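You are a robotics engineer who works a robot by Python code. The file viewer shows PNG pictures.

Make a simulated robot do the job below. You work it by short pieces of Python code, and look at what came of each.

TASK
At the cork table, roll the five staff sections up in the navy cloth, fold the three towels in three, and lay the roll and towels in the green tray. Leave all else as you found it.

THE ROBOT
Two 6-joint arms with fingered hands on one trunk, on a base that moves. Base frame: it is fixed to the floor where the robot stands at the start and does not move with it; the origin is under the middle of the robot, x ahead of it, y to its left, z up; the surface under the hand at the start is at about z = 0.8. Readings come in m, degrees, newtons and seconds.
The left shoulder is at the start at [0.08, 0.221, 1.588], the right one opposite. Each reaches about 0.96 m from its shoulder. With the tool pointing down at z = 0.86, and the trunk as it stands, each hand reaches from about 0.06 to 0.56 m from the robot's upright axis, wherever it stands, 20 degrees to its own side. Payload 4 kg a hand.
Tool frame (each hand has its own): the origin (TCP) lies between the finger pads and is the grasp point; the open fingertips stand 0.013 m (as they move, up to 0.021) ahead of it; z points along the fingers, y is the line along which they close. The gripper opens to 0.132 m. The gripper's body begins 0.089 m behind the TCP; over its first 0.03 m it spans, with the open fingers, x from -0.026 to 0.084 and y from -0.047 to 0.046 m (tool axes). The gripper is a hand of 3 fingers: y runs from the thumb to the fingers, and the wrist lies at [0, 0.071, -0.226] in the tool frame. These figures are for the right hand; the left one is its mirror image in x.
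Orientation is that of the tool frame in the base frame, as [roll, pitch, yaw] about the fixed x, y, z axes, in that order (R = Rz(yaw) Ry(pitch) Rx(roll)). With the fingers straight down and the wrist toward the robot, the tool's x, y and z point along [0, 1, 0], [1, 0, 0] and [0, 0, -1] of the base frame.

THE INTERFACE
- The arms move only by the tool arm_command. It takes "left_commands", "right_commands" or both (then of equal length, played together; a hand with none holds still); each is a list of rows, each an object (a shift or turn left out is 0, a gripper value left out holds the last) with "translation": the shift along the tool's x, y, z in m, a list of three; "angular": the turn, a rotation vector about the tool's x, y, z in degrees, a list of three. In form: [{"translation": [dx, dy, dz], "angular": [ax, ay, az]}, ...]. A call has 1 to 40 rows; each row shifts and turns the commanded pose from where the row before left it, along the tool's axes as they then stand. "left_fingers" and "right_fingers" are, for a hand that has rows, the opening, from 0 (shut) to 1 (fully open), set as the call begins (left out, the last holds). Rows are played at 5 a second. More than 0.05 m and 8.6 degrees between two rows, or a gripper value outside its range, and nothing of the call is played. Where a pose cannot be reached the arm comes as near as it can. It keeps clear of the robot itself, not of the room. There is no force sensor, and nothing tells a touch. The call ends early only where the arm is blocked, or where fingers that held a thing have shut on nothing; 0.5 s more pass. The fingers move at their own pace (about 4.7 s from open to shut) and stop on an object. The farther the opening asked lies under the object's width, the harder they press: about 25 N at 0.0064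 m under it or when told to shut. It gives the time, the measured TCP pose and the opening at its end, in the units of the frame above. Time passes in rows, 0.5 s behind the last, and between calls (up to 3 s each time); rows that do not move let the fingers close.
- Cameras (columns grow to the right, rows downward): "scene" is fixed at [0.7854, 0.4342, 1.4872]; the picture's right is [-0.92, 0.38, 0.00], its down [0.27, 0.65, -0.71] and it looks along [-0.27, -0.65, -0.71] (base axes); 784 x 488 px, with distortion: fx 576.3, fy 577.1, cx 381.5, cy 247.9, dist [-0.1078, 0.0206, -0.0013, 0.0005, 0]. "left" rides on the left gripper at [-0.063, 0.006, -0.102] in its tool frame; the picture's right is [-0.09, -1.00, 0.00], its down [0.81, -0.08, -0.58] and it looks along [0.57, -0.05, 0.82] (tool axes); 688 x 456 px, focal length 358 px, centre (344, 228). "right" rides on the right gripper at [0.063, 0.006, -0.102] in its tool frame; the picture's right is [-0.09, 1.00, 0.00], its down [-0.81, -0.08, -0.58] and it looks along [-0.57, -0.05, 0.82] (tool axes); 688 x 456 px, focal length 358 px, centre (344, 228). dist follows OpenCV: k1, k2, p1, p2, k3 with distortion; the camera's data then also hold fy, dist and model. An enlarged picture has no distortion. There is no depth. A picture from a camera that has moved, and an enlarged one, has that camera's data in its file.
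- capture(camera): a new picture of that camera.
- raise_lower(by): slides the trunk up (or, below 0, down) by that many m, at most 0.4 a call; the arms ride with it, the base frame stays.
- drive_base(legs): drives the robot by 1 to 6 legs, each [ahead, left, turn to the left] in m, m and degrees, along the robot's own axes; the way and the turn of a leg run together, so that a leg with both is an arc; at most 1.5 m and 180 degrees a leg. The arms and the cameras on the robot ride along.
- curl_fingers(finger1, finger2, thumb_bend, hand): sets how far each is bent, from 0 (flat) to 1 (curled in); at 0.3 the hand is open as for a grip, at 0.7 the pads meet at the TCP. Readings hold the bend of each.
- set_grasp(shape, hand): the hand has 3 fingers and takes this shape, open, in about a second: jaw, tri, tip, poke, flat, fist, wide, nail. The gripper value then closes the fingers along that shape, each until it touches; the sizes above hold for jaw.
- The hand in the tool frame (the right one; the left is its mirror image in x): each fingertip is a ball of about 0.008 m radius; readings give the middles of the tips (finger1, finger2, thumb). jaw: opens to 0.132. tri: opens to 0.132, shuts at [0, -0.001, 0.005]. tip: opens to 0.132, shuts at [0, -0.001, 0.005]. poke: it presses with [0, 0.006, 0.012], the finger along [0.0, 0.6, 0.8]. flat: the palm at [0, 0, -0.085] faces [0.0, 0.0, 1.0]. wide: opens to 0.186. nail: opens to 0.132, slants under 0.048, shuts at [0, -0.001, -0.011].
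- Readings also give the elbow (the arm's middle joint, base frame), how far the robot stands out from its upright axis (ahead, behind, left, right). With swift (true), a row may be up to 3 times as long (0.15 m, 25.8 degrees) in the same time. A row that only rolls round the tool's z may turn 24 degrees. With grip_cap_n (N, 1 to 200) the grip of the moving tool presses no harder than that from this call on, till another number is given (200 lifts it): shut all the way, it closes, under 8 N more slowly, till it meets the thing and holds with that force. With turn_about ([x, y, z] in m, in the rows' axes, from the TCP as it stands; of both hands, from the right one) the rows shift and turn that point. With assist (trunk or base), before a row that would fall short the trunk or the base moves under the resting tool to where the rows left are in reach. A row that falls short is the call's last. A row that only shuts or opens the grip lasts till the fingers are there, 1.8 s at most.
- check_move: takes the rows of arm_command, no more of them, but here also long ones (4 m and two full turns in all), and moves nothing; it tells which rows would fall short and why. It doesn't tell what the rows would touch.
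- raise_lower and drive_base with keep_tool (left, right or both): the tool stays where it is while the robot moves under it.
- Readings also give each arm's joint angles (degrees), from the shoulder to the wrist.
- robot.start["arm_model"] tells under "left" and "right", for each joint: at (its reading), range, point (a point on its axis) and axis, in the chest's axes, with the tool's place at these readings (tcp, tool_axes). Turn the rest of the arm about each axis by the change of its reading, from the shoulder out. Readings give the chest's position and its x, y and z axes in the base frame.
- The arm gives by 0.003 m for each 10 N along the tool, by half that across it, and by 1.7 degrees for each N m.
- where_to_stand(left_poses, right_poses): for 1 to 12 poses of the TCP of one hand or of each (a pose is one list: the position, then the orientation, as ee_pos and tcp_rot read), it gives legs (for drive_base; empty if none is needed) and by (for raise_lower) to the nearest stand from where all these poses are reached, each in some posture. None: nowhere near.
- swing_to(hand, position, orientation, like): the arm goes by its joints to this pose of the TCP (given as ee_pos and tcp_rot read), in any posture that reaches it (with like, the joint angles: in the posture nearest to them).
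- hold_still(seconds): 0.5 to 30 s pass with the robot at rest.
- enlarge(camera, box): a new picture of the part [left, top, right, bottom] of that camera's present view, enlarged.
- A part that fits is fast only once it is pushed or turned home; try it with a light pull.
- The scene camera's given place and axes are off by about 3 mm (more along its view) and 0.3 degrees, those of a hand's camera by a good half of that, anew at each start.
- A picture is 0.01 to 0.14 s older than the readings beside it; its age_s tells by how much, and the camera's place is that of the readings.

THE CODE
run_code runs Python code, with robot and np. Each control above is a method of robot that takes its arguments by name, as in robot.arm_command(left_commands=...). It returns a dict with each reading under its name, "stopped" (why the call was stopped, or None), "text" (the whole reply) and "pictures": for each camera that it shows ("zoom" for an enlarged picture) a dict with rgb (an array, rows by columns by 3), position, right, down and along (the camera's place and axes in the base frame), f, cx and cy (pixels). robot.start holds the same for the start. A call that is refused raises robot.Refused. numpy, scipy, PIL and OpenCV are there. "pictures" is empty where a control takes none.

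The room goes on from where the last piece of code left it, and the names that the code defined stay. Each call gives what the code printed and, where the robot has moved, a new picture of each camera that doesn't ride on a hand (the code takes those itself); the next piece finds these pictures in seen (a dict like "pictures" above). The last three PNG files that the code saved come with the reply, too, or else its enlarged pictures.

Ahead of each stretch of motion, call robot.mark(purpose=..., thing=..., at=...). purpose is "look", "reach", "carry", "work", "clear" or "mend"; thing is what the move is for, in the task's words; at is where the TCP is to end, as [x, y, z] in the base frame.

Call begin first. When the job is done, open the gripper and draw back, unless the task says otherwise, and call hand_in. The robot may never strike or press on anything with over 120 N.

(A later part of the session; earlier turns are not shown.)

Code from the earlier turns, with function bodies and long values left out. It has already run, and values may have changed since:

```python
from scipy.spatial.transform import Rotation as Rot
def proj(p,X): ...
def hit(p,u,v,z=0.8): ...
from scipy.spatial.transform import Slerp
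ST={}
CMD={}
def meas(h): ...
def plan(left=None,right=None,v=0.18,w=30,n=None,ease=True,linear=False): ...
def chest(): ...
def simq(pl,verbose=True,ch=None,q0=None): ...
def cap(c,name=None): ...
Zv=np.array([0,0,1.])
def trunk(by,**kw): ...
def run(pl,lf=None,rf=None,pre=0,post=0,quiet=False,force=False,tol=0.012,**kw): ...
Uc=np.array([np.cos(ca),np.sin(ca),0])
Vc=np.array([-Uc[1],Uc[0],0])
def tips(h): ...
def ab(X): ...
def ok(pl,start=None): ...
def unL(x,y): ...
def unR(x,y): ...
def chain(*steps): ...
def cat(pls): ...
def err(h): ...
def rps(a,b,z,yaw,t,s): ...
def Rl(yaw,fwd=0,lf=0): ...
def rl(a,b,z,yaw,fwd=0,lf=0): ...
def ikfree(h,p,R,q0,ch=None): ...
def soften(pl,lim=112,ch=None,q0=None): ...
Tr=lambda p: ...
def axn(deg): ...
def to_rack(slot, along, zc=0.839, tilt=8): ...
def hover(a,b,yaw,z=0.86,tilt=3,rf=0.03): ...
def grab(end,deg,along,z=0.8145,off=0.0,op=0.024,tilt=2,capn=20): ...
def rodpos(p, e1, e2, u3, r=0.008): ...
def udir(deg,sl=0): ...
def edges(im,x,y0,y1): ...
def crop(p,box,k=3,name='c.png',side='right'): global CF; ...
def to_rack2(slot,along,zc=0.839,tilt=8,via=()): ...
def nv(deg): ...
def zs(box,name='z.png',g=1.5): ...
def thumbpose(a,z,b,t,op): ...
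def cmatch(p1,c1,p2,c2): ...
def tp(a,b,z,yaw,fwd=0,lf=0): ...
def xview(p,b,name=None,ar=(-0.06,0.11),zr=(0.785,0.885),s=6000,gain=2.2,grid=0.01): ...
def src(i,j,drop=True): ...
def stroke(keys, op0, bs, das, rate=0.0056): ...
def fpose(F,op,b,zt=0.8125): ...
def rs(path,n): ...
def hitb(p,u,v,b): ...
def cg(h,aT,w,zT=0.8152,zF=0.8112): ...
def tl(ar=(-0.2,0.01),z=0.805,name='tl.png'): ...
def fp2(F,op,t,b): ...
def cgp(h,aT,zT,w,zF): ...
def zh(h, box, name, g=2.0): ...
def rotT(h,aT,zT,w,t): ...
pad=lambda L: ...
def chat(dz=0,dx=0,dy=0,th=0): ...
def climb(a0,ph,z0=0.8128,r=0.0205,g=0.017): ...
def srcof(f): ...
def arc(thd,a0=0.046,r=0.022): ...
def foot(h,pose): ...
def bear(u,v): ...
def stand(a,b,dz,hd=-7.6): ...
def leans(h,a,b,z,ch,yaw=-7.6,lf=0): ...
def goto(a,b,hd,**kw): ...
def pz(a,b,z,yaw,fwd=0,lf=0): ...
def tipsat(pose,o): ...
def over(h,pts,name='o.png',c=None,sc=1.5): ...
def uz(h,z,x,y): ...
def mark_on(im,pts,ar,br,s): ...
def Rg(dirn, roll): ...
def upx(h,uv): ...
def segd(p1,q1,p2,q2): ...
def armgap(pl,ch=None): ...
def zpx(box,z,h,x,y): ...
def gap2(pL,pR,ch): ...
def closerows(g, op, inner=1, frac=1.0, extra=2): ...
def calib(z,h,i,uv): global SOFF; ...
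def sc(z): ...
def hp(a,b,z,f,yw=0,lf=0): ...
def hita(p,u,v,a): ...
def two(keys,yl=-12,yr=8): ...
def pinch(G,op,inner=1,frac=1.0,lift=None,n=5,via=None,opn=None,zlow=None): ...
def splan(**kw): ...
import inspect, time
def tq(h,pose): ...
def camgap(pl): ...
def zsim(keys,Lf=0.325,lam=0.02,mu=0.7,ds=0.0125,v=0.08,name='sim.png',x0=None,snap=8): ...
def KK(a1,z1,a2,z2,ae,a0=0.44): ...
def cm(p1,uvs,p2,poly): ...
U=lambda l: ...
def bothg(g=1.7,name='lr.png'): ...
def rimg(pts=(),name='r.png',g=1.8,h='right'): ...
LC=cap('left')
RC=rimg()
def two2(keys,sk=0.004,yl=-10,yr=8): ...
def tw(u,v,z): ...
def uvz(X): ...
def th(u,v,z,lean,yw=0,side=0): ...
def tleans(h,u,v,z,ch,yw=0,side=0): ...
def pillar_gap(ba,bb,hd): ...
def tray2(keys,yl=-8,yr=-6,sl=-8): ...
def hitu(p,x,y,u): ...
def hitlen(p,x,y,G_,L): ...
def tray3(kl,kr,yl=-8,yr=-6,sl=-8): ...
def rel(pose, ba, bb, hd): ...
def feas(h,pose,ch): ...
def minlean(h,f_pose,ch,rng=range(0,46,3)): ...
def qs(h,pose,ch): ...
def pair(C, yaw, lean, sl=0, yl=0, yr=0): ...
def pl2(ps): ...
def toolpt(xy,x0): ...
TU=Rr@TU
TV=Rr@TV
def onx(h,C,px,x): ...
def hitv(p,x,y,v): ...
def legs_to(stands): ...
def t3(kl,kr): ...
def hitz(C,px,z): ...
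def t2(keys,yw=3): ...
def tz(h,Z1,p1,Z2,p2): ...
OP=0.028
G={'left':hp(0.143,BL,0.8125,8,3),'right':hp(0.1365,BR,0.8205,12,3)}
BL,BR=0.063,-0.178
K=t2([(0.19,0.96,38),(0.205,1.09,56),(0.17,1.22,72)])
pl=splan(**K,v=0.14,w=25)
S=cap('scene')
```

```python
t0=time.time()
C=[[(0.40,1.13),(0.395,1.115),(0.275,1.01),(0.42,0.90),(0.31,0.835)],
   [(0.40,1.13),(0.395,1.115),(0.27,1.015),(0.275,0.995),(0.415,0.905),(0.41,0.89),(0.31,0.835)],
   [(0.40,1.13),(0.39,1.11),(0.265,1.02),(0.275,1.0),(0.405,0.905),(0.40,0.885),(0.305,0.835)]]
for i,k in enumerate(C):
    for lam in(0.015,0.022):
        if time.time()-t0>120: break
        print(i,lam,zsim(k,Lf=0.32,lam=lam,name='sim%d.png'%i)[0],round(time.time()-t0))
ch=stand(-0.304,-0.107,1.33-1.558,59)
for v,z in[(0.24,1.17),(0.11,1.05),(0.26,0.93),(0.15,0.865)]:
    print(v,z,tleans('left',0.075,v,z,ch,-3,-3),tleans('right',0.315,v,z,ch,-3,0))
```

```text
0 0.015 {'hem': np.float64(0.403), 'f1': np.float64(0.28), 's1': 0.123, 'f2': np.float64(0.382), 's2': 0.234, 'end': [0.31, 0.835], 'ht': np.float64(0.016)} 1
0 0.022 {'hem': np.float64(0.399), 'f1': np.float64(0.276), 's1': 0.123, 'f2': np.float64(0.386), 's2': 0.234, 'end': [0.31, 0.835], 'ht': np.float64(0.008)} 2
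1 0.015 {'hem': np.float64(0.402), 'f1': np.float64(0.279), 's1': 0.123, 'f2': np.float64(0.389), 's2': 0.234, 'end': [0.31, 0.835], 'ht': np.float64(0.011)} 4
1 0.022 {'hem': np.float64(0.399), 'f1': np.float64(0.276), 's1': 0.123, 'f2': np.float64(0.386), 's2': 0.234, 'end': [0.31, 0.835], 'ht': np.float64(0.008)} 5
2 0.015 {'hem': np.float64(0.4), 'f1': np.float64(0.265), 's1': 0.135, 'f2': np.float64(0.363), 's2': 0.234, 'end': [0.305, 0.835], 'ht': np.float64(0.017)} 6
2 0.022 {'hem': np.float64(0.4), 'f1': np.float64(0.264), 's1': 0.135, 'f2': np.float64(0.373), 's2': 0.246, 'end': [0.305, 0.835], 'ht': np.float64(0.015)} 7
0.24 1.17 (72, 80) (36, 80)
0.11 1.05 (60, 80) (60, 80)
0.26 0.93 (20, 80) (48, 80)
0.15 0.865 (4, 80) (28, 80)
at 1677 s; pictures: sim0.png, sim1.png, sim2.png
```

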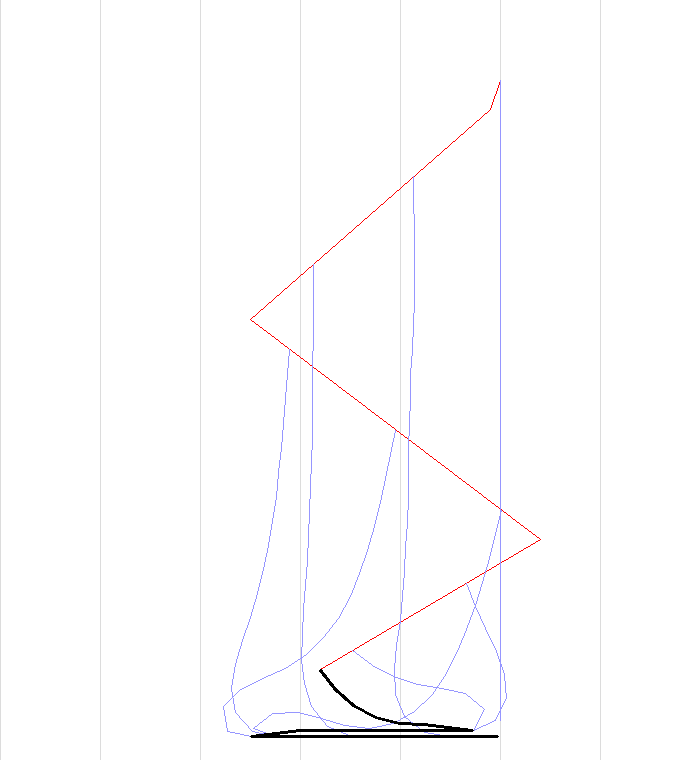

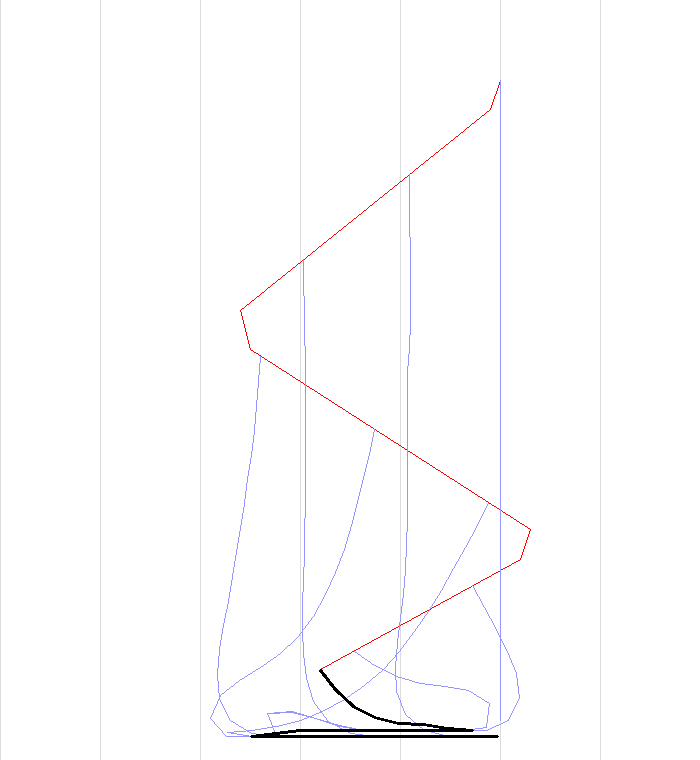

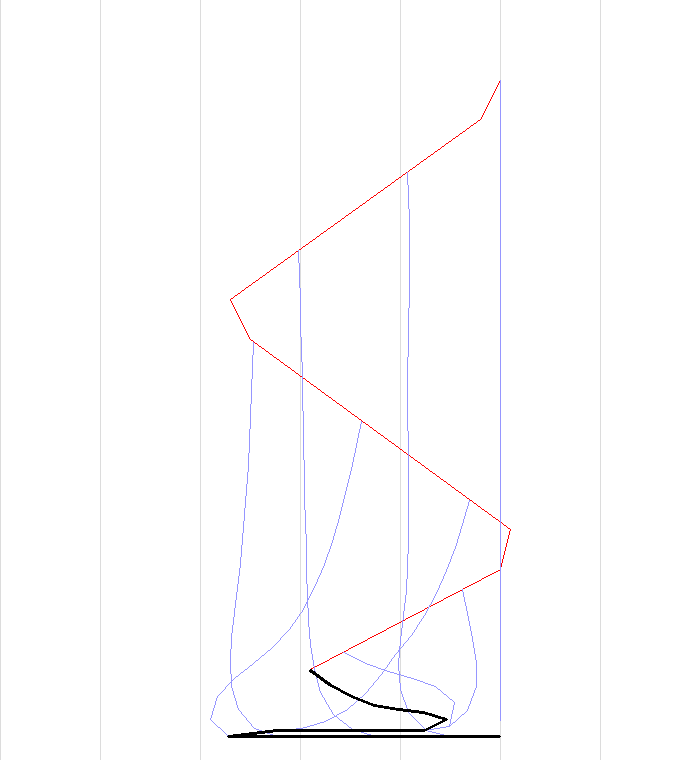

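```python
goto(-0.304,-0.107,58.5)
for h in('left','right'): print(h,uvz(meas(h)[0]).round(3))
bothg(1.3,'lr.png')
UL,UR=0.073,0.314
def pairmid(tg,dz=0):
    Cm=(CMD['left'][0]+CMD['right'][0]+tg['left'][0]+tg['right'][0])/4
    d0=CMD['left'][0]-CMD['right'][0];d1=tg['left'][0]-tg['right'][0];dm=(d0+d1);dm*=np.linalg.norm(d1)/np.linalg.norm(dm)
    return {h:(Cm+s*dm/2+Zv*dz,Slerp([0,1],Rot.from_matrix([CMD[h][1],tg[h][1]]))(0.5).as_matrix()) for h,s in(('left',1),('right',-1))}
K=t3([(0.228,1.31,66)],[(0.228,1.31,66)]);tg={h:K[h][0] for h in K};mid=pairmid(tg)
pl=splan(left=[mid['left'],tg['left']],right=[mid['right'],tg['right']],v=0.13,w=22)
print(ok(pl),armgap(pl),camgap(pl).min());simq(pl);0
```

```text
leg [ 0.042 -0.061 61.4  ]
t 1679.6 stopped None base [0.1862, 0.0838, 58.1] chest z 1.4992
  left [0.381 0.606 1.222] [107.9, 0.0, 146.4] w 0.0 q [-22.2, 0.2, 0.0, 139.1, -11.3, -108.4, 13.9] err [0. 0. 0.]
  right [0.575 0.46  1.222] [107.8, -0.2, 146.2] w 0.0 q [-20.1, -3.7, 0.0, 143.3, -12.1, -108.8, 15.0] err [0. 0. 0.]
took 5.8 [-0.301 -0.116  0.   ]
left [-0.177  0.229  1.222]
right [0.001 0.065 1.222]
OK 0.18 0.117
left n 18 maxerr 0.0002@17 qmin [ -42.    2.    0.   78.  -28. -112.   15.] qmax [ -23.   50.    0.  138.  -12. -109.   59.] maxstep 6.0 end elbow/wrist [[0.33, 0.36, 1.29], [0.62, 0.44, 1.46]]
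right n 18 maxerr 0.0001@17 qmin [ -18.   -3.    0.   67.  -11. -112.  -42.] qmax [  15.   55.    0.  142.   20. -104.   13.] maxstep 8.0 end elbow/wrist [[0.65, 0.26, 1.32], [0.88, 0.47, 1.47]]
at 1680 s; pictures: scene, lr.png
```

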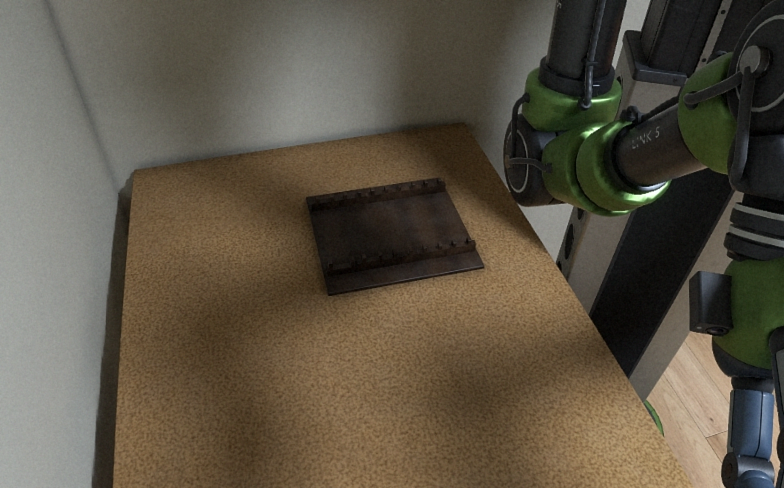

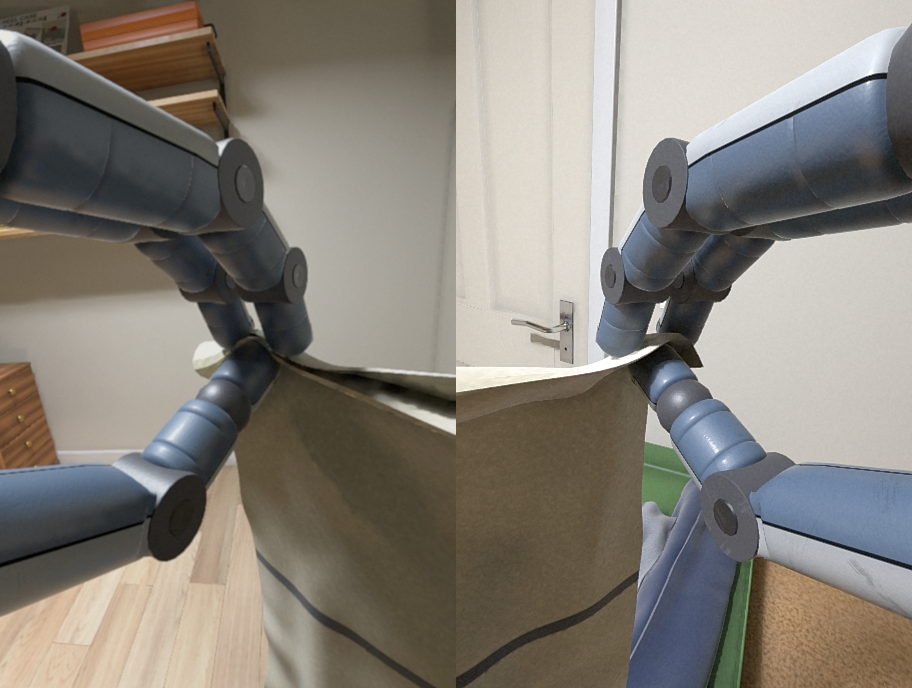

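```python
for p in[(752,565),(746,630),(740,686),(648,443),(672,450)]:
    print('R rim',p,uvz(hit(RC,*unR(*p),0.854)).round(3))
K=t3([(0.226,1.205,62)],[(0.226,1.205,62)]);tg={h:K[h][0] for h in K};mid=pairmid(tg)
pl=splan(left=[mid['left'],tg['left']],right=[mid['right'],tg['right']],v=0.12,w=22)
print(ok(pl),armgap(pl),camgap(pl).min());r=simq(pl)
SC=np.array([0.7854,0.4342,1.4872])
def dseg(a,b,X): t=np.clip((X-a)@(b-a)/((b-a)@(b-a)),0,1);return np.linalg.norm(a+t*(b-a)-X)
print([min(dseg(e[0],e[1],SC) for e in r[h][2]).round(3) for h in r])
ch=(chest()[0]-Zv*0.10,chest()[1]);print([qs(h,tg[h],ch) for h in tg]);r=simq({h:[tg[h]] for h in tg},ch=ch,q0={h:r[h][0][-1] for h in r})
```

```text
R rim (752, 565) [ 0.269 -0.002  0.854]
R rim (746, 630) [ 0.185 -0.003  0.854]
R rim (740, 686) [ 0.133 -0.002  0.854]
R rim (648, 443) [0.471 0.219 0.854]
R rim (672, 450) [0.468 0.169 0.854]
OK 0.164 0.117
left n 18 maxerr 0.0001@0 qmin [ -41.    1.    0.   70.  -22. -112.   15.] qmax [ -23.   46.    0.  138.  -12. -106.   65.] maxstep 7.0 end elbow/wrist [[0.32, 0.36, 1.26], [0.63, 0.46, 1.38]]
right n 18 maxerr 0.0002@17 qmin [ -18.   -3.    0.   61.  -11. -109.  -45.] qmax [ 15.  50.   0. 142.  17. -96.  13.] maxstep 8.0 end elbow/wrist [[0.64, 0.25, 1.29], [0.88, 0.48, 1.38]]
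[np.float64(0.196), np.float64(0.116)]
[(73, np.float64(-116.2), np.float64(0.0)), (65, np.float64(-106.5), np.float64(0.0))]
left n 1 maxerr 0.0079@0 qmin [ -41.   53.    0.   73.  -23. -115.   61.] qmax [ -41.   53.    0.   73.  -23. -115.   61.] maxstep 0 end elbow/wrist [[0.34, 0.37, 1.2], [0.63, 0.46, 1.38]]
right n 1 maxerr 0.0000@0 qmin [  15.   57.    0.   65.   17. -106.  -42.] qmax [  15.   57.    0.   65.   17. -106.  -42.] maxstep 0 end elbow/wrist [[0.65, 0.27, 1.23], [0.88, 0.48, 1.38]]
at 1680 s; pictures: scene
```

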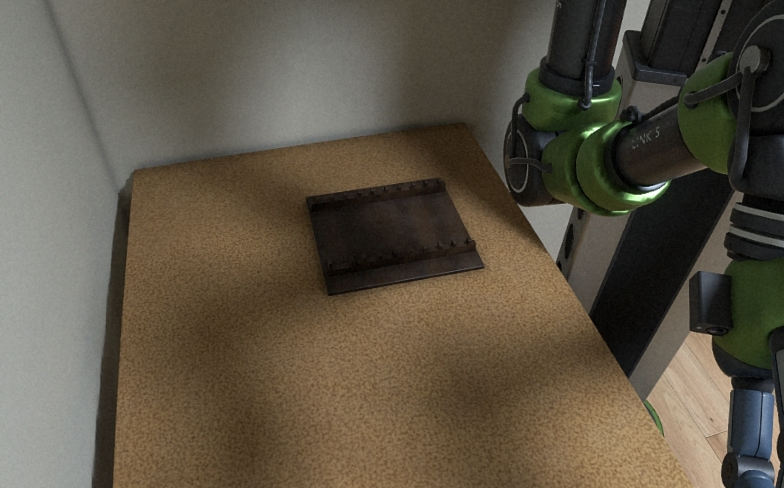

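```python
TO=tw(0,-0.002,0)
K=t3([(0.226,1.205,62)],[(0.226,1.205,62)]);tg={h:K[h][0] for h in K};mid=pairmid(tg)
pl=splan(left=[mid['left'],tg['left']],right=[mid['right'],tg['right']],v=0.12,w=22)
run(pl)
trunk(-0.06,keep_tool='both')
for h in('left','right'): print(h,uvz(meas(h)[0]).round(3))
print(ST['left_fingertips'],ST['right_fingertips'])
bothg(1.3,'lr.png')
ch=(chest()[0]-Zv*0.045,chest()[1])
for v,z,f in[(0.222,1.145,58),(0.103,1.04,52),(0.25,0.93,50),(0.25,0.93,58),(0.16,0.865,30),(0.16,0.865,44)]:
    print(v,z,f,[[float(x) for x in qs(h,t3([(v,z,f)],[(v,z,f)])[h][0],ch)] for h in('left','right')])
```

```text
t 1685.3 stopped None base [0.1861, 0.0838, 58.0] chest z 1.4991
  left [0.629 0.621 1.208] [117.8, 1.5, -179.9] w 0.0 q [-41.0, 44.2, 0.0, 72.7, -21.9, -107.2, 65.0] err [-0.4 -0.3  0.9]
  right [0.87  0.645 1.208] [118.1, 0.0, -177.5] w 0.0 q [14.6, 48.6, 0.0, 64.5, 16.5, -97.8, -44.6] err [ 0.3 -0.6  0.7]
t 1686.8 stopped None base [0.1861, 0.0838, 58.0] chest z 1.4421
  left [0.629 0.621 1.209] [117.8, 1.5, -179.9] w 0.0 q [-41.0, 48.2, 0.0, 75.6, -22.8, -113.6, 62.3] err [0. 0. 0.]
  right [0.871 0.645 1.209] [118.0, 0.0, -177.5] w 0.0 q [14.6, 52.4, 0.0, 67.5, 16.9, -104.2, -42.6] err [0. 0. 0.]
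left [0.072 0.221 1.209]
right [0.314 0.221 1.209]
[[-0.0123, 0.0061, 0.0059], [0.0114, 0.0046, 0.0061], [0.0001, -0.0069, 0.0042]] [[0.0123, 0.0055, 0.0048], [-0.0123, 0.004, 0.0052], [0.0006, -0.0066, 0.0035]]
0.222 1.145 58 [[72.0, -113.4, 0.0], [63.0, -104.5, 0.0]]
0.103 1.04 52 [[71.0, -108.6, 0.0], [75.0, -107.7, 0.0]]
0.25 0.93 50 [[47.0, -86.6, 0.0], [22.0, -73.3, 0.014]]
0.25 0.93 58 [[47.0, -82.7, 0.0], [14.0, -62.8, 0.003]]
0.16 0.865 30 [[39.0, -86.7, 0.0], [2.0, -74.6, 0.022]]
0.16 0.865 44 [[42.0, -82.1, 0.0], [27.0, -75.2, 0.0]]
at 1687 s; pictures: scene, lr.png
```

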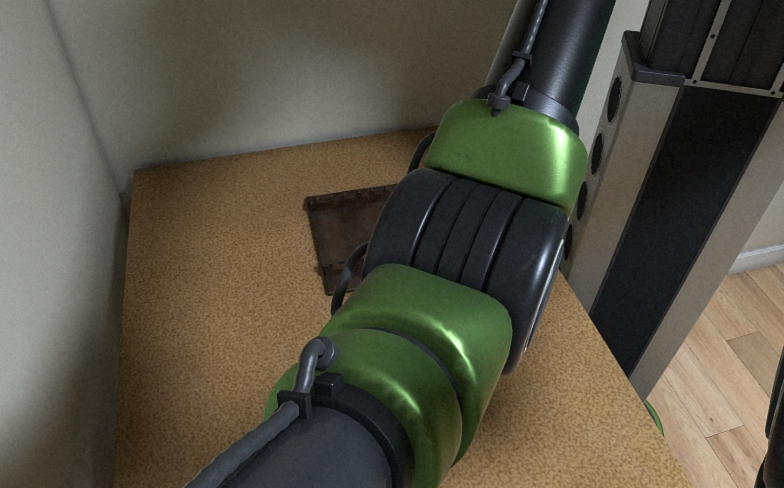

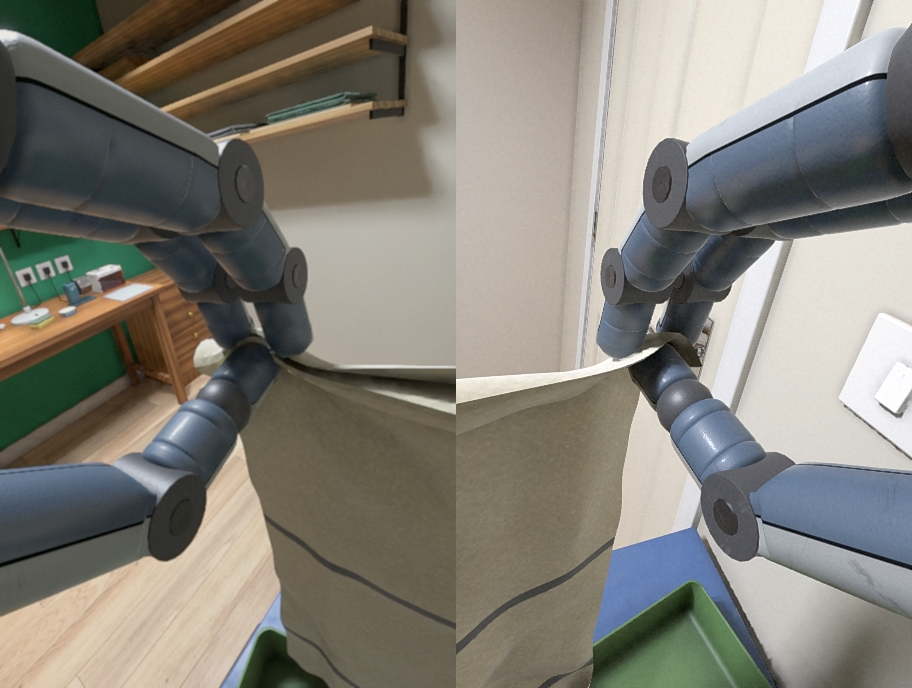

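```python
for u in(0.04,0.05,0.06): print(u,[hitu(LC,*unL(*p),u).round(3).tolist() for p in[(265,515),(287,631)]])
for u in(0.32,0.33,0.34): print(u,[hitu(RC,*unR(*p),u).round(3).tolist() for p in[(613,540),(593,663)]])
for v in(0.235,0.245,0.255): print(v,[hitv(LC,*unL(*p),v).round(3).tolist() for p in[(265,515),(287,631),(455,628)]],[hitv(RC,*unR(*p),v).round(3).tolist() for p in[(613,540),(593,663),(458,655)]])
```

```text
0.04 [[0.04, 0.26, 1.059], [0.04, 0.259, 0.918]]
0.05 [[0.05, 0.244, 1.083], [0.05, 0.243, 0.959]]
0.06 [[0.06, 0.229, 1.108], [0.06, 0.227, 1.001]]
0.32 [[0.32, 0.236, 1.081], [0.32, 0.232, 0.956]]
0.33 [[0.33, 0.249, 1.057], [0.33, 0.245, 0.915]]
0.34 [[0.34, 0.262, 1.032], [0.34, 0.258, 0.874]]
0.235 [[0.056, 0.235, 1.098], [0.055, 0.235, 0.98], [0.143, 0.235, 1.061]] [[0.32, 0.235, 1.082], [0.322, 0.235, 0.948], [0.248, 0.235, 1.055]]
0.245 [[0.05, 0.245, 1.083], [0.049, 0.245, 0.954], [0.145, 0.245, 1.042]] [[0.327, 0.245, 1.064], [0.33, 0.245, 0.916], [0.249, 0.245, 1.034]]
0.255 [[0.043, 0.255, 1.067], [0.042, 0.255, 0.928], [0.147, 0.255, 1.024]] [[0.335, 0.255, 1.046], [0.337, 0.255, 0.884], [0.249, 0.255, 1.013]]
at 1687 s; pictures: none, as the robot has not moved
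```

```python
Zq=zs((130,250,450,488),'z.png',1.3)
A=[ab(hit(Zq,*p,0.803)) for p in[(247,349),(312,400),(465,215),(487,487),(513,415),(440,143)]]
d=(A[2]-A[1])[:2];d/=np.linalg.norm(d);nrm=np.array([-d[1],d[0]])
print([round(float((a-A[0])[:2]@nrm),4) for a in A])
```

```text
[0.0, -0.0591, -0.0591, -0.1838, -0.1719, -0.005]
at 1687 s; pictures: z.png
```

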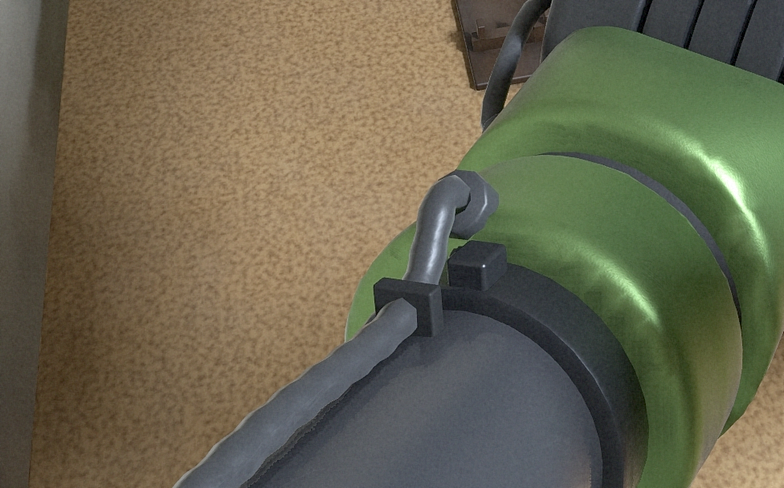

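```python
print(zsim([(0.40,1.122),(0.395,1.107),(0.27,1.007),(0.275,0.987),(0.415,0.897),(0.41,0.882),(0.33,0.835)],Lf=0.312,lam=0.02,name=None)[0])
trunk(-0.062)
K=t3([(0.218,1.13,60),(0.101,1.034,53)],[(0.218,1.13,60),(0.101,1.034,53)])
pl=plan(**K,v=0.07,w=20,linear=True)
print(ok(pl),armgap(pl));simq(pl)
run(pl)
bothg(1.4,'lr.png')
```

```text
{'hem': np.float64(0.395), 'f1': np.float64(0.296), 's1': 0.15, 'f2': np.float64(0.389), 's2': 0.25, 'end': [0.33, 0.835], 'ht': np.float64(0.021)}
t 1688.6 stopped None base [0.1861, 0.0838, 58.0] chest z 1.3777
  left [0.629 0.621 1.146] [117.8, 1.5, -179.9] w 0.0 q [-41.0, 48.3, 0.0, 75.6, -22.9, -113.7, 62.2] err [0. 0. 0.]
  right [0.87  0.644 1.147] [118.0, 0.0, -177.5] w 0.0 q [14.6, 52.4, 0.0, 67.7, 16.9, -104.5, -42.5] err [0. 0. 0.]
OK 0.145
left n 15 maxerr 0.0001@12 qmin [ -50.   42.    0.   72.  -22. -113.   63.] qmax [ -41.   49.    0.   74.  -13. -110.   77.] maxstep 1.0 end elbow/wrist [[0.31, 0.31, 1.12], [0.64, 0.36, 1.23]]
right n 15 maxerr 0.0002@3 qmin [  15.   39.    0.   65.   11. -109.  -52.] qmax [  22.   53.    0.   77.   17. -104.  -43.] maxstep 1.0 end elbow/wrist [[0.63, 0.19, 1.11], [0.89, 0.38, 1.23]]
t 1692.4 stopped None base [0.1861, 0.0838, 58.0] chest z 1.3777
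  left [0.642 0.498 1.037] [127.1, 1.6, -179.7] w 0.0 q [-49.8, 41.5, 0.0, 73.4, -13.6, -110.7, 77.0] err [-0.1  0.5 -0.3]
  right [0.883 0.522 1.037] [126.7, 0.1, -177.2] w 0.0 q [22.2, 38.6, 0.0, 78.6, 11.7, -109.2, -52.4] err [ 0.7  0.6 -0.3]
at 1693 s; pictures: scene, lr.png
```

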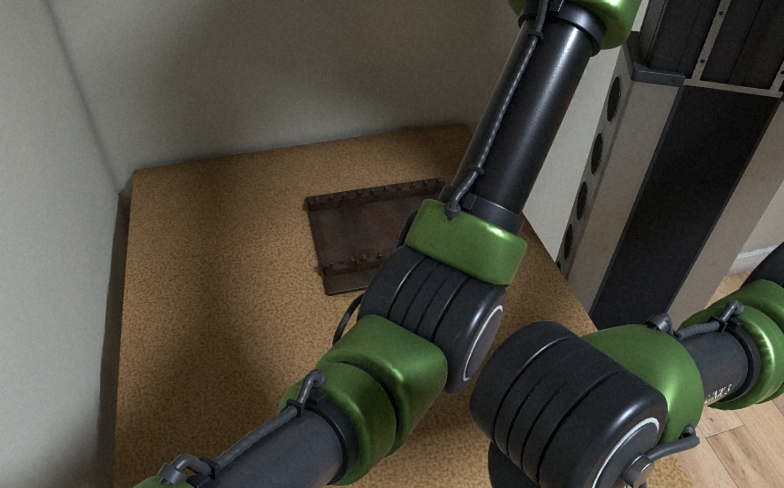

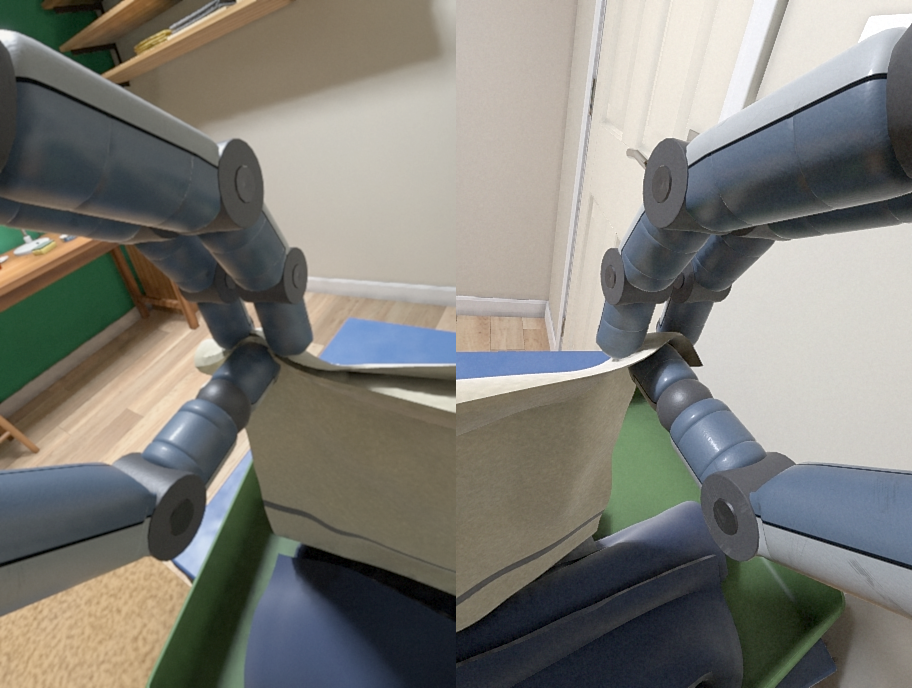

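```python
print([hitz(LC,unL(*p),0.845) for p in[(272,534),(360,562),(455,595)]],[hitz(RC,unR(*p),0.845) for p in[(598,530),(530,580),(458,628)]])
for v in(0.115,0.125,0.135): print(v,[hitv(LC,*unL(*p),v).round(3).tolist() for p in[(265,503),(360,540),(455,572)]],[hitv(RC,*unR(*p),v).round(3).tolist() for p in[(603,513),(530,557),(458,600)]])
t0=time.time()
base=[(0.40,1.122),(0.395,1.107),(0.27,1.007)]
for rest in [[(0.272,0.98),(0.415,0.89),(0.41,0.877),(0.33,0.835)],
             [(0.285,0.975),(0.41,0.89),(0.405,0.875),(0.33,0.835)],
             [(0.30,0.965),(0.36,0.92),(0.415,0.885),(0.33,0.835)],
             [(0.415,0.885),(0.33,0.835)]]:
    print(rest,[ {k:(float(v) if not isinstance(v,list) else v) for k,v in zsim(base+rest,Lf=0.312,lam=lam,name=None)[0].items() if k!='end'} for lam in(0.015,0.02,0.026)])
    if time.time()-t0>100: break
```

```text
[[0.033, 0.117, 0.845], [0.094, 0.119, 0.845], [0.145, 0.119, 0.845]] [[0.337, 0.127, 0.845], [0.288, 0.117, 0.845], [0.25, 0.111, 0.845]]
0.115 [[0.04, 0.115, 0.893], [0.096, 0.115, 0.883], [0.142, 0.115, 0.881]] [[0.326, 0.115, 0.894], [0.285, 0.115, 0.881], [0.251, 0.115, 0.87]]
0.125 [[0.031, 0.125, 0.872], [0.093, 0.125, 0.861], [0.144, 0.125, 0.859]] [[0.335, 0.125, 0.872], [0.289, 0.125, 0.857], [0.252, 0.125, 0.845]]
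0.135 [[0.023, 0.135, 0.851], [0.091, 0.135, 0.84], [0.146, 0.135, 0.836]] [[0.343, 0.135, 0.849], [0.294, 0.135, 0.833], [0.252, 0.135, 0.82]]
[(0.272, 0.98), (0.415, 0.89), (0.41, 0.877), (0.33, 0.835)] [{'hem': 0.41, 'f1': 0.273, 's1': 0.137, 'f2': 0.384, 's2': 0.25, 'ht': 0.01}, {'hem': 0.395, 'f1': 0.296, 's1': 0.15, 'f2': 0.389, 's2': 0.25, 'ht': 0.021}, {'hem': 0.409, 'f1': 0.284, 's1': 0.125, 'f2': 0.394, 's2': 0.237, 'ht': 0.029}]
[(0.285, 0.975), (0.41, 0.89), (0.405, 0.875), (0.33, 0.835)] [{'hem': 0.404, 'f1': 0.267, 's1': 0.137, 'f2': 0.378, 's2': 0.25, 'ht': 0.004}, {'hem': 0.395, 'f1': 0.296, 's1': 0.15, 'f2': 0.389, 's2': 0.25, 'ht': 0.021}, {'hem': 0.409, 'f1': 0.284, 's1': 0.125, 'f2': 0.394, 's2': 0.237, 'ht': 0.029}]
[(0.3, 0.965), (0.36, 0.92), (0.415, 0.885), (0.33, 0.835)] [{'hem': 0.406, 'f1': 0.269, 's1': 0.137, 'f2': 0.381, 's2': 0.25, 'ht': 0.005}, {'hem': 0.395, 'f1': 0.296, 's1': 0.15, 'f2': 0.389, 's2': 0.25, 'ht': 0.021}, {'hem': 0.409, 'f1': 0.272, 's1': 0.137, 'f2': 0.382, 's2': 0.25, 'ht': 0.024}]
[(0.415, 0.885), (0.33, 0.835)] [{'hem': 0.406, 'f1': 0.269, 's1': 0.137, 'f2': 0.381, 's2': 0.25, 'ht': 0.005}, {'hem': 0.395, 'f1': 0.296, 's1': 0.15, 'f2': 0.389, 's2': 0.25, 'ht': 0.021}, {'hem': 0.409, 'f1': 0.284, 's1': 0.125, 'f2': 0.394, 's2': 0.237, 'ht': 0.029}]
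at 1693 s; pictures: none, as the robot has not moved
```

```python
trunk(-0.025,keep_tool='both')
K=t3([(0.25,0.922,44)],[(0.25,0.922,52)])
K2=t3([(0.215,0.893,36),(0.172,0.868,28)],[(0.215,0.893,45),(0.172,0.868,37)])
pls=chain(dict(**K,v=0.075,w=20),dict(**K2,v=0.07,w=20))
pl=cat(pls);print(ok(pl),armgap(pl));simq(pl)
assert ok(pl)=='OK'
run(pl)
print(ST['left_fingertips'],ST['right_fingertips'])
bothg(1.3,'lr.png')
```

```text
t 1694.4 stopped None base [0.1861, 0.0838, 58.0] chest z 1.3533
  left [0.643 0.498 1.038] [127.1, 1.6, -179.7] w 0.0 q [-49.9, 43.0, 0.0, 75.0, -13.9, -113.8, 76.3] err [0. 0. 0.]
  right [0.883 0.522 1.037] [126.7, 0.1, -177.2] w 0.0 q [22.2, 40.1, 0.0, 80.2, 11.9, -112.4, -51.7] err [0. 0. 0.]
OK 0.151
left n 25 maxerr 0.0002@14 qmin [ -49.   43.    0.   47.  -13. -113.   66.] qmax [-33.  47.   0.  73.  12. -95.  76.] maxstep 2.0 end elbow/wrist [[0.31, 0.39, 1.12], [0.63, 0.53, 1.1]]
right n 25 maxerr 0.0002@19 qmin [  11.   41.    0.   21.   -2. -111.  -52.] qmax [ 22.  61.   0.  78.  12. -74. -47.] maxstep 7.0 end elbow/wrist [[0.65, 0.28, 1.18], [0.88, 0.51, 1.09]]
t 1701.0 stopped None base [0.1861, 0.0838, 58.0] chest z 1.3534
  left [0.635 0.571 0.871] [151.8, 2.8, -178.9] w 0.0 q [-34.8, 44.9, 0.0, 49.9, 11.9, -96.3, 68.7] err [ 0.1  0.9 -1.1]
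  right [0.875 0.594 0.872] [143.1, -0.1, -177.4] w 0.0 q [12.4, 53.8, 0.0, 31.8, -2.2, -87.5, -46.8] err [-0.5  0.8 -0.1]
[[-0.0119, 0.0046, 0.0063], [0.0114, 0.0046, 0.0061], [0.0001, -0.0069, 0.0042]] [[0.0123, 0.0055, 0.0048], [-0.0119, 0.0048, 0.005], [0.0006, -0.0066, 0.0035]]
at 1701 s; pictures: scene, lr.png
```

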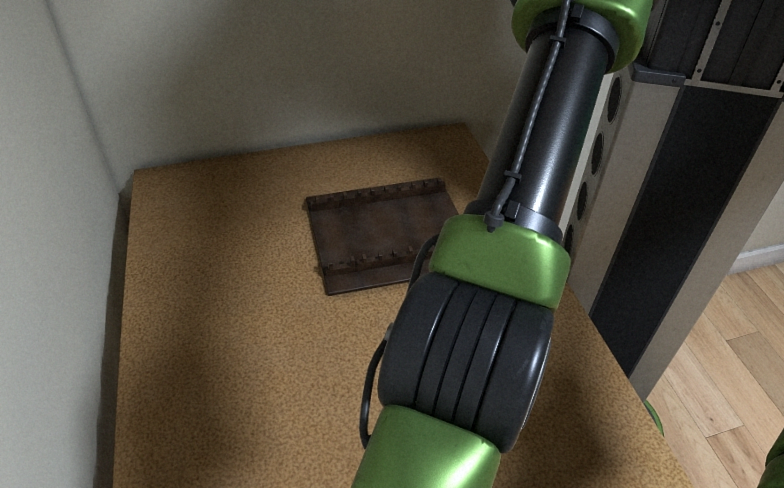

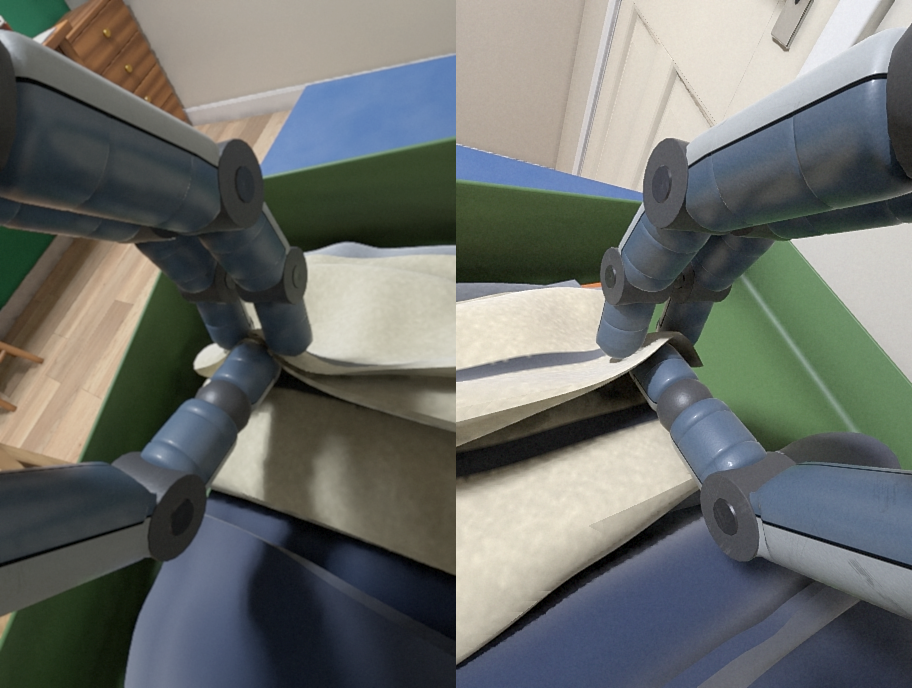

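```python
for z in(0.835,0.845):
    print(z,'near fold',[hitz(LC,unL(*p),z) for p in[(212,490),(330,530),(455,576)]],[hitz(RC,unR(*p),z) for p in[(698,490),(570,575),(458,665)]])
    print(z,'far fold',[hitz(LC,unL(*p),z) for p in[(312,255),(380,258),(455,262)]],[hitz(RC,unR(*p),z) for p in[(598,290),(520,292),(458,302)]])
    print(z,'stripe2',[hitz(RC,unR(*p),z) for p in[(640,410),(458,465)]],[hitz(LC,unL(*p),z) for p in[(285,385)]])
ZL=zh('left',(170,220,456,600),'zl.png',1.6);ZR=zh('right',(456,260,740,680),'zr.png',1.0)
```

```text
0.835 near fold [[0.054, 0.124, 0.835], [0.1, 0.123, 0.835], [0.134, 0.121, 0.835]] [[0.323, 0.125, 0.835], [0.273, 0.121, 0.835], [0.245, 0.115, 0.835]]
0.835 far fold [[0.073, 0.239, 0.835], [0.104, 0.234, 0.835], [0.132, 0.229, 0.835]] [[0.321, 0.227, 0.835], [0.286, 0.228, 0.835], [0.263, 0.225, 0.835]]
0.835 stripe2 [[0.315, 0.162, 0.835], [0.252, 0.161, 0.835]] [[0.074, 0.171, 0.835]]
0.845 near fold [[0.059, 0.124, 0.845], [0.102, 0.123, 0.845], [0.134, 0.121, 0.845]] [[0.316, 0.125, 0.845], [0.271, 0.12, 0.845], [0.245, 0.115, 0.845]]
0.845 far fold [[0.077, 0.23, 0.845], [0.106, 0.226, 0.845], [0.131, 0.221, 0.845]] [[0.315, 0.218, 0.845], [0.283, 0.219, 0.845], [0.261, 0.216, 0.845]]
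0.845 stripe2 [[0.309, 0.158, 0.845], [0.252, 0.157, 0.845]] [[0.078, 0.167, 0.845]]
at 1703 s; pictures: zl.png, zr.png
```

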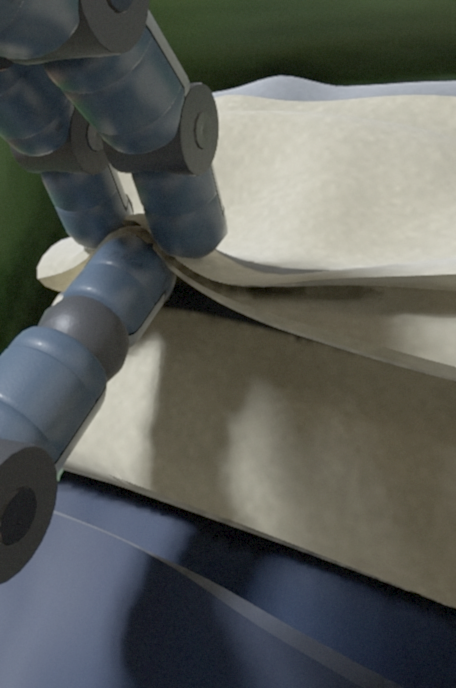

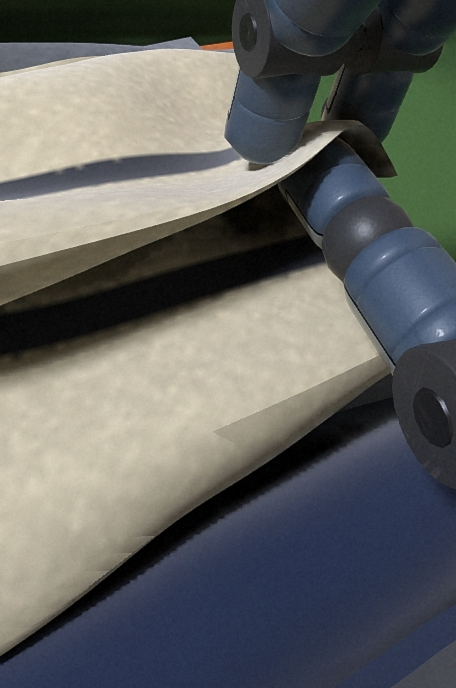

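```python
K=t3([(0.166,0.858,24)],[(0.166,0.858,35)])
pl=plan(**K,n=3);print(ok(pl));run(pl,quiet=True)
robot.mark(purpose='clear',thing='the folded white towel',at=list(map(float,tw(0.195,0.13,1.0))))
K=t3([(0.16,0.861,24),(0.152,0.868,24),(0.14,0.885,24),(0.13,0.91,26)],[(0.16,0.865,34),(0.152,0.873,33),(0.14,0.888,31),(0.13,0.91,30)])
pl=plan(**K,n=13,ease=False,linear=True)
print(ok(pl))
for h in pl: print([uvz(tipsat(p,min(0.05,0.0056*(k+1)))[2]).round(3)[1:].tolist() for k,p in enumerate(pl[h])])
assert ok(pl)=='OK'
run(pl,0.05,0.05)
bothg(1.3,'lr.png')
```

```text
OK
OK
[[0.152, 0.856], [0.146, 0.857], [0.14, 0.859], [0.134, 0.862], [0.128, 0.865], [0.123, 0.868], [0.117, 0.871], [0.112, 0.874], [0.107, 0.878], [0.106, 0.882], [0.104, 0.887], [0.102, 0.892], [0.1, 0.896]]
[[0.153, 0.857], [0.147, 0.859], [0.141, 0.861], [0.135, 0.864], [0.13, 0.866], [0.124, 0.869], [0.119, 0.871], [0.113, 0.874], [0.109, 0.877], [0.107, 0.881], [0.105, 0.886], [0.103, 0.89], [0.101, 0.894]]
t 1708.2 stopped None base [0.1861, 0.0838, 58.0] chest z 1.3534
  left [0.639 0.528 0.913] [154.1, 2.7, -178.4] w 0.0498 q [-37.7, 43.6, 0.0, 59.6, 14.6, -104.6, 74.4] err [-0.   0.1 -1.2]
  right [0.879 0.552 0.914] [150.3, -0.3, -177.4] w 0.0498 q [13.4, 50.2, 0.0, 47.1, -7.7, -104.0, -49.5] err [-0.3  0.5 -0.3]
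at 1708 s; pictures: scene, lr.png
```

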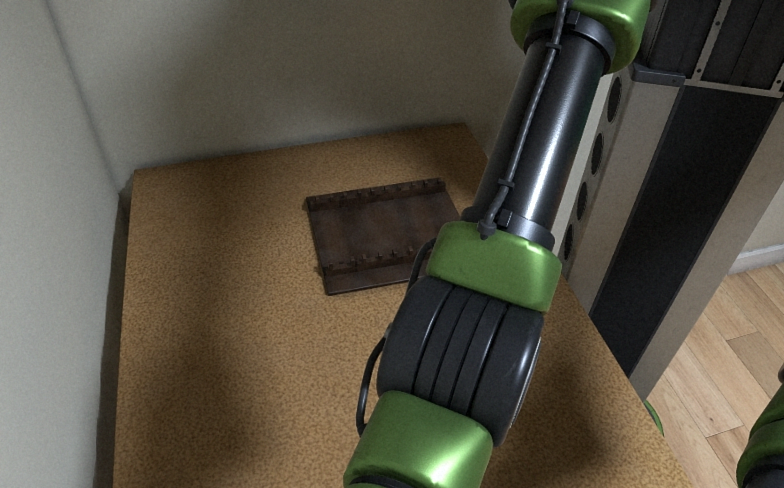

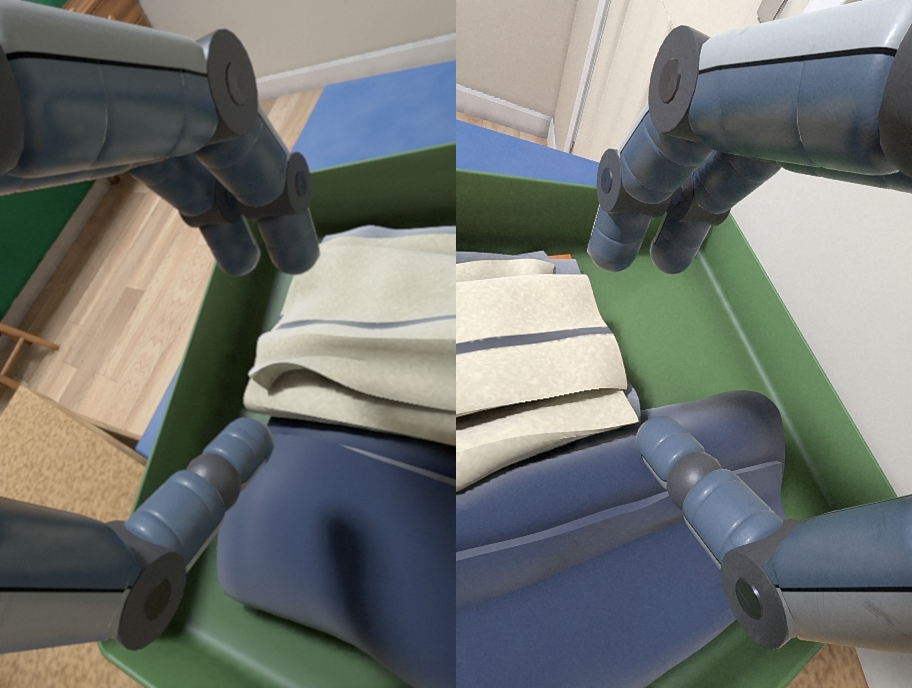

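```python
z=0.842
print('R',[hitz(RC,unR(*p),z) for p in[(552,262),(588,275),(610,331),(627,388),(638,422),(458,280),(458,348),(458,415),(458,488)]])
print('L',[hitz(LC,unL(*p),z) for p in[(320,240),(280,327),(250,376),(244,408),(455,240),(455,320),(455,410),(455,445)]])
ZL=zh('left',(220,210,456,470),'zl.png',1.1);ZR=zh('right',(456,230,680,500),'zr.png',0.6)
```

```text
R [[0.316, 0.222, 0.842], [0.334, 0.212, 0.842], [0.335, 0.173, 0.842], [0.332, 0.138, 0.842], [0.331, 0.119, 0.842], [0.268, 0.212, 0.842], [0.262, 0.175, 0.842], [0.257, 0.144, 0.842], [0.253, 0.116, 0.842]]
L [[0.062, 0.231, 0.842], [0.049, 0.171, 0.842], [0.038, 0.141, 0.842], [0.039, 0.122, 0.842], [0.131, 0.223, 0.842], [0.133, 0.177, 0.842], [0.134, 0.135, 0.842], [0.134, 0.121, 0.842]]
at 1708 s; pictures: zl.png, zr.png
```

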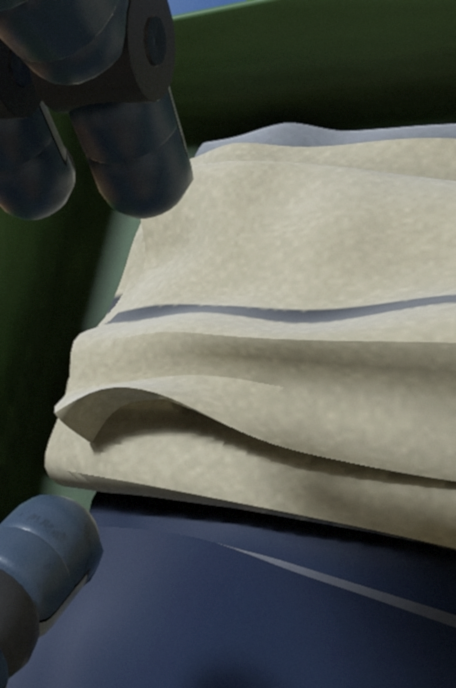

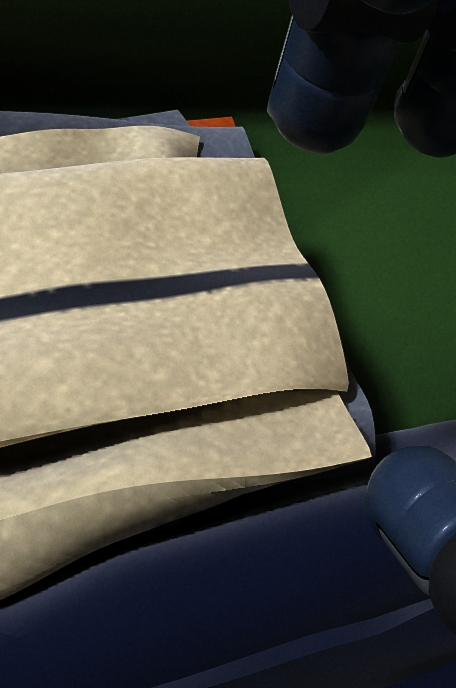

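```python
Z1=zh('right',(575,355,660,440),'z1.png',1.3);Z2=zh('right',(456,380,570,500),'z2.png',1.6);Z3=zh('right',(510,240,610,300),'z3.png',0.8)
```

```text
at 1708 s; pictures: z1.png, z2.png, z3.png
```

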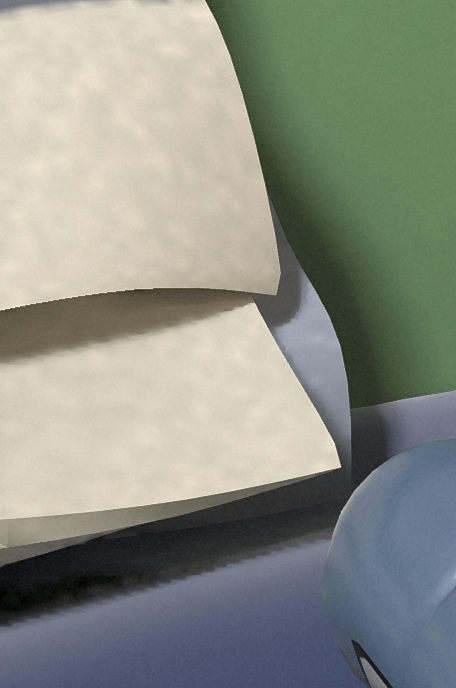

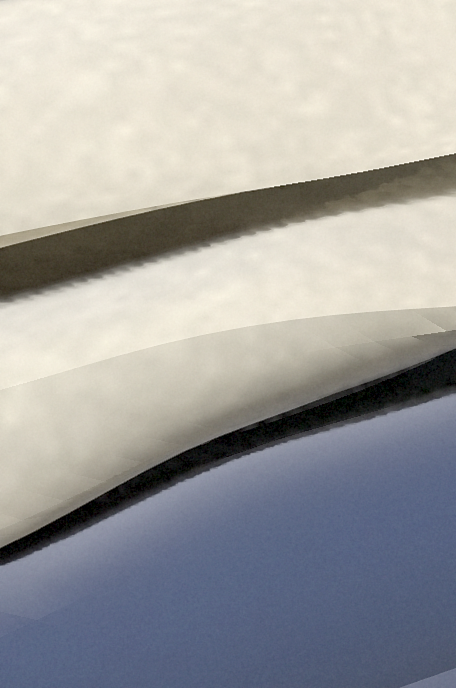

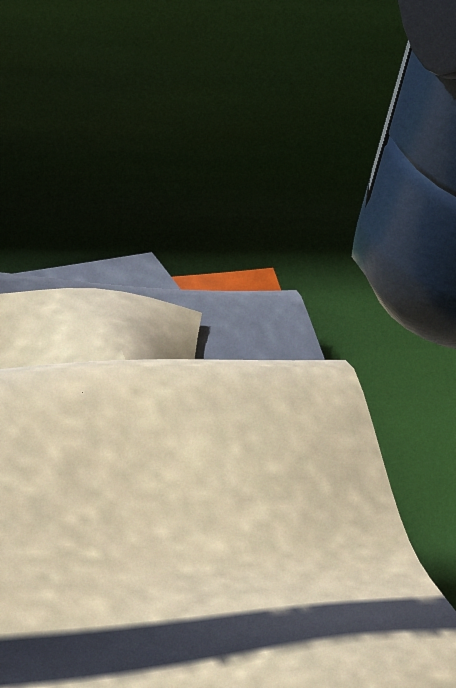

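```python
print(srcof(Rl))
t0=time.time()
c0,A0=chest()
for dz in(0,-0.03,-0.06):
  ch=(c0+Zv*dz,A0)
  for lean in(0,6,12):
    o=[]
    for side in(-30,-20,-10,10,20,30):
        q,e=ikfree('right',*th(0.30,0.135,0.86,lean,-3,side),np.array(ST['right_joint angles'],float),ch)
        o.append((side,int(q[3]),int(q[5]),round(float(e),3)))
    print(dz,lean,o)
  if time.time()-t0>100: break
p,R=th(0.3,0.135,0.86,0,0,20);print(R[:,2]@TU,R[:,2]@TV)
```

```text
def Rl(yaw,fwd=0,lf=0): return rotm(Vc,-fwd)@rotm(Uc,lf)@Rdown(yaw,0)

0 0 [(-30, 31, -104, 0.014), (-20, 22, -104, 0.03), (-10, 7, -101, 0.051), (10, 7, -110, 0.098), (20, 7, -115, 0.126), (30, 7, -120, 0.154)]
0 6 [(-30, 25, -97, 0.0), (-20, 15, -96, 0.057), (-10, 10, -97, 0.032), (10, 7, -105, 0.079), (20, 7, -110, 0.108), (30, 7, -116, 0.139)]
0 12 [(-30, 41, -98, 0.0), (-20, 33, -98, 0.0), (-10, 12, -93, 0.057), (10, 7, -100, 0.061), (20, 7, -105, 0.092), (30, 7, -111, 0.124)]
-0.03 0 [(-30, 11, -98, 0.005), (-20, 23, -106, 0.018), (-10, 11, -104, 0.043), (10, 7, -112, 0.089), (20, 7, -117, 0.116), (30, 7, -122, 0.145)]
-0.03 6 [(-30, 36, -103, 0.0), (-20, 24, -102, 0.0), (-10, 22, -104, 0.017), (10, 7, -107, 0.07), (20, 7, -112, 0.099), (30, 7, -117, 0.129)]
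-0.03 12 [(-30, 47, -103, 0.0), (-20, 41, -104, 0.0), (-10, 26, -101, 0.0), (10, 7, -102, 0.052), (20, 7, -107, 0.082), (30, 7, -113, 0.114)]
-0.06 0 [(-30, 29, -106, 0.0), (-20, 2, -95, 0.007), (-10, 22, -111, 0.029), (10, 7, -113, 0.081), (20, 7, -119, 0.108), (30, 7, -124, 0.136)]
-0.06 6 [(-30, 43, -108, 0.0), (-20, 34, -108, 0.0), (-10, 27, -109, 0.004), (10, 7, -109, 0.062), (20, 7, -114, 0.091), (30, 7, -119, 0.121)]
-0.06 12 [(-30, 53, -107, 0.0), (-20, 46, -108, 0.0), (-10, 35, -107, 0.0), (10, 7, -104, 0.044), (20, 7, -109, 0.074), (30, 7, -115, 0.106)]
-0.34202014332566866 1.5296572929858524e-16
at 1708 s; pictures: none, as the robot has not moved
```

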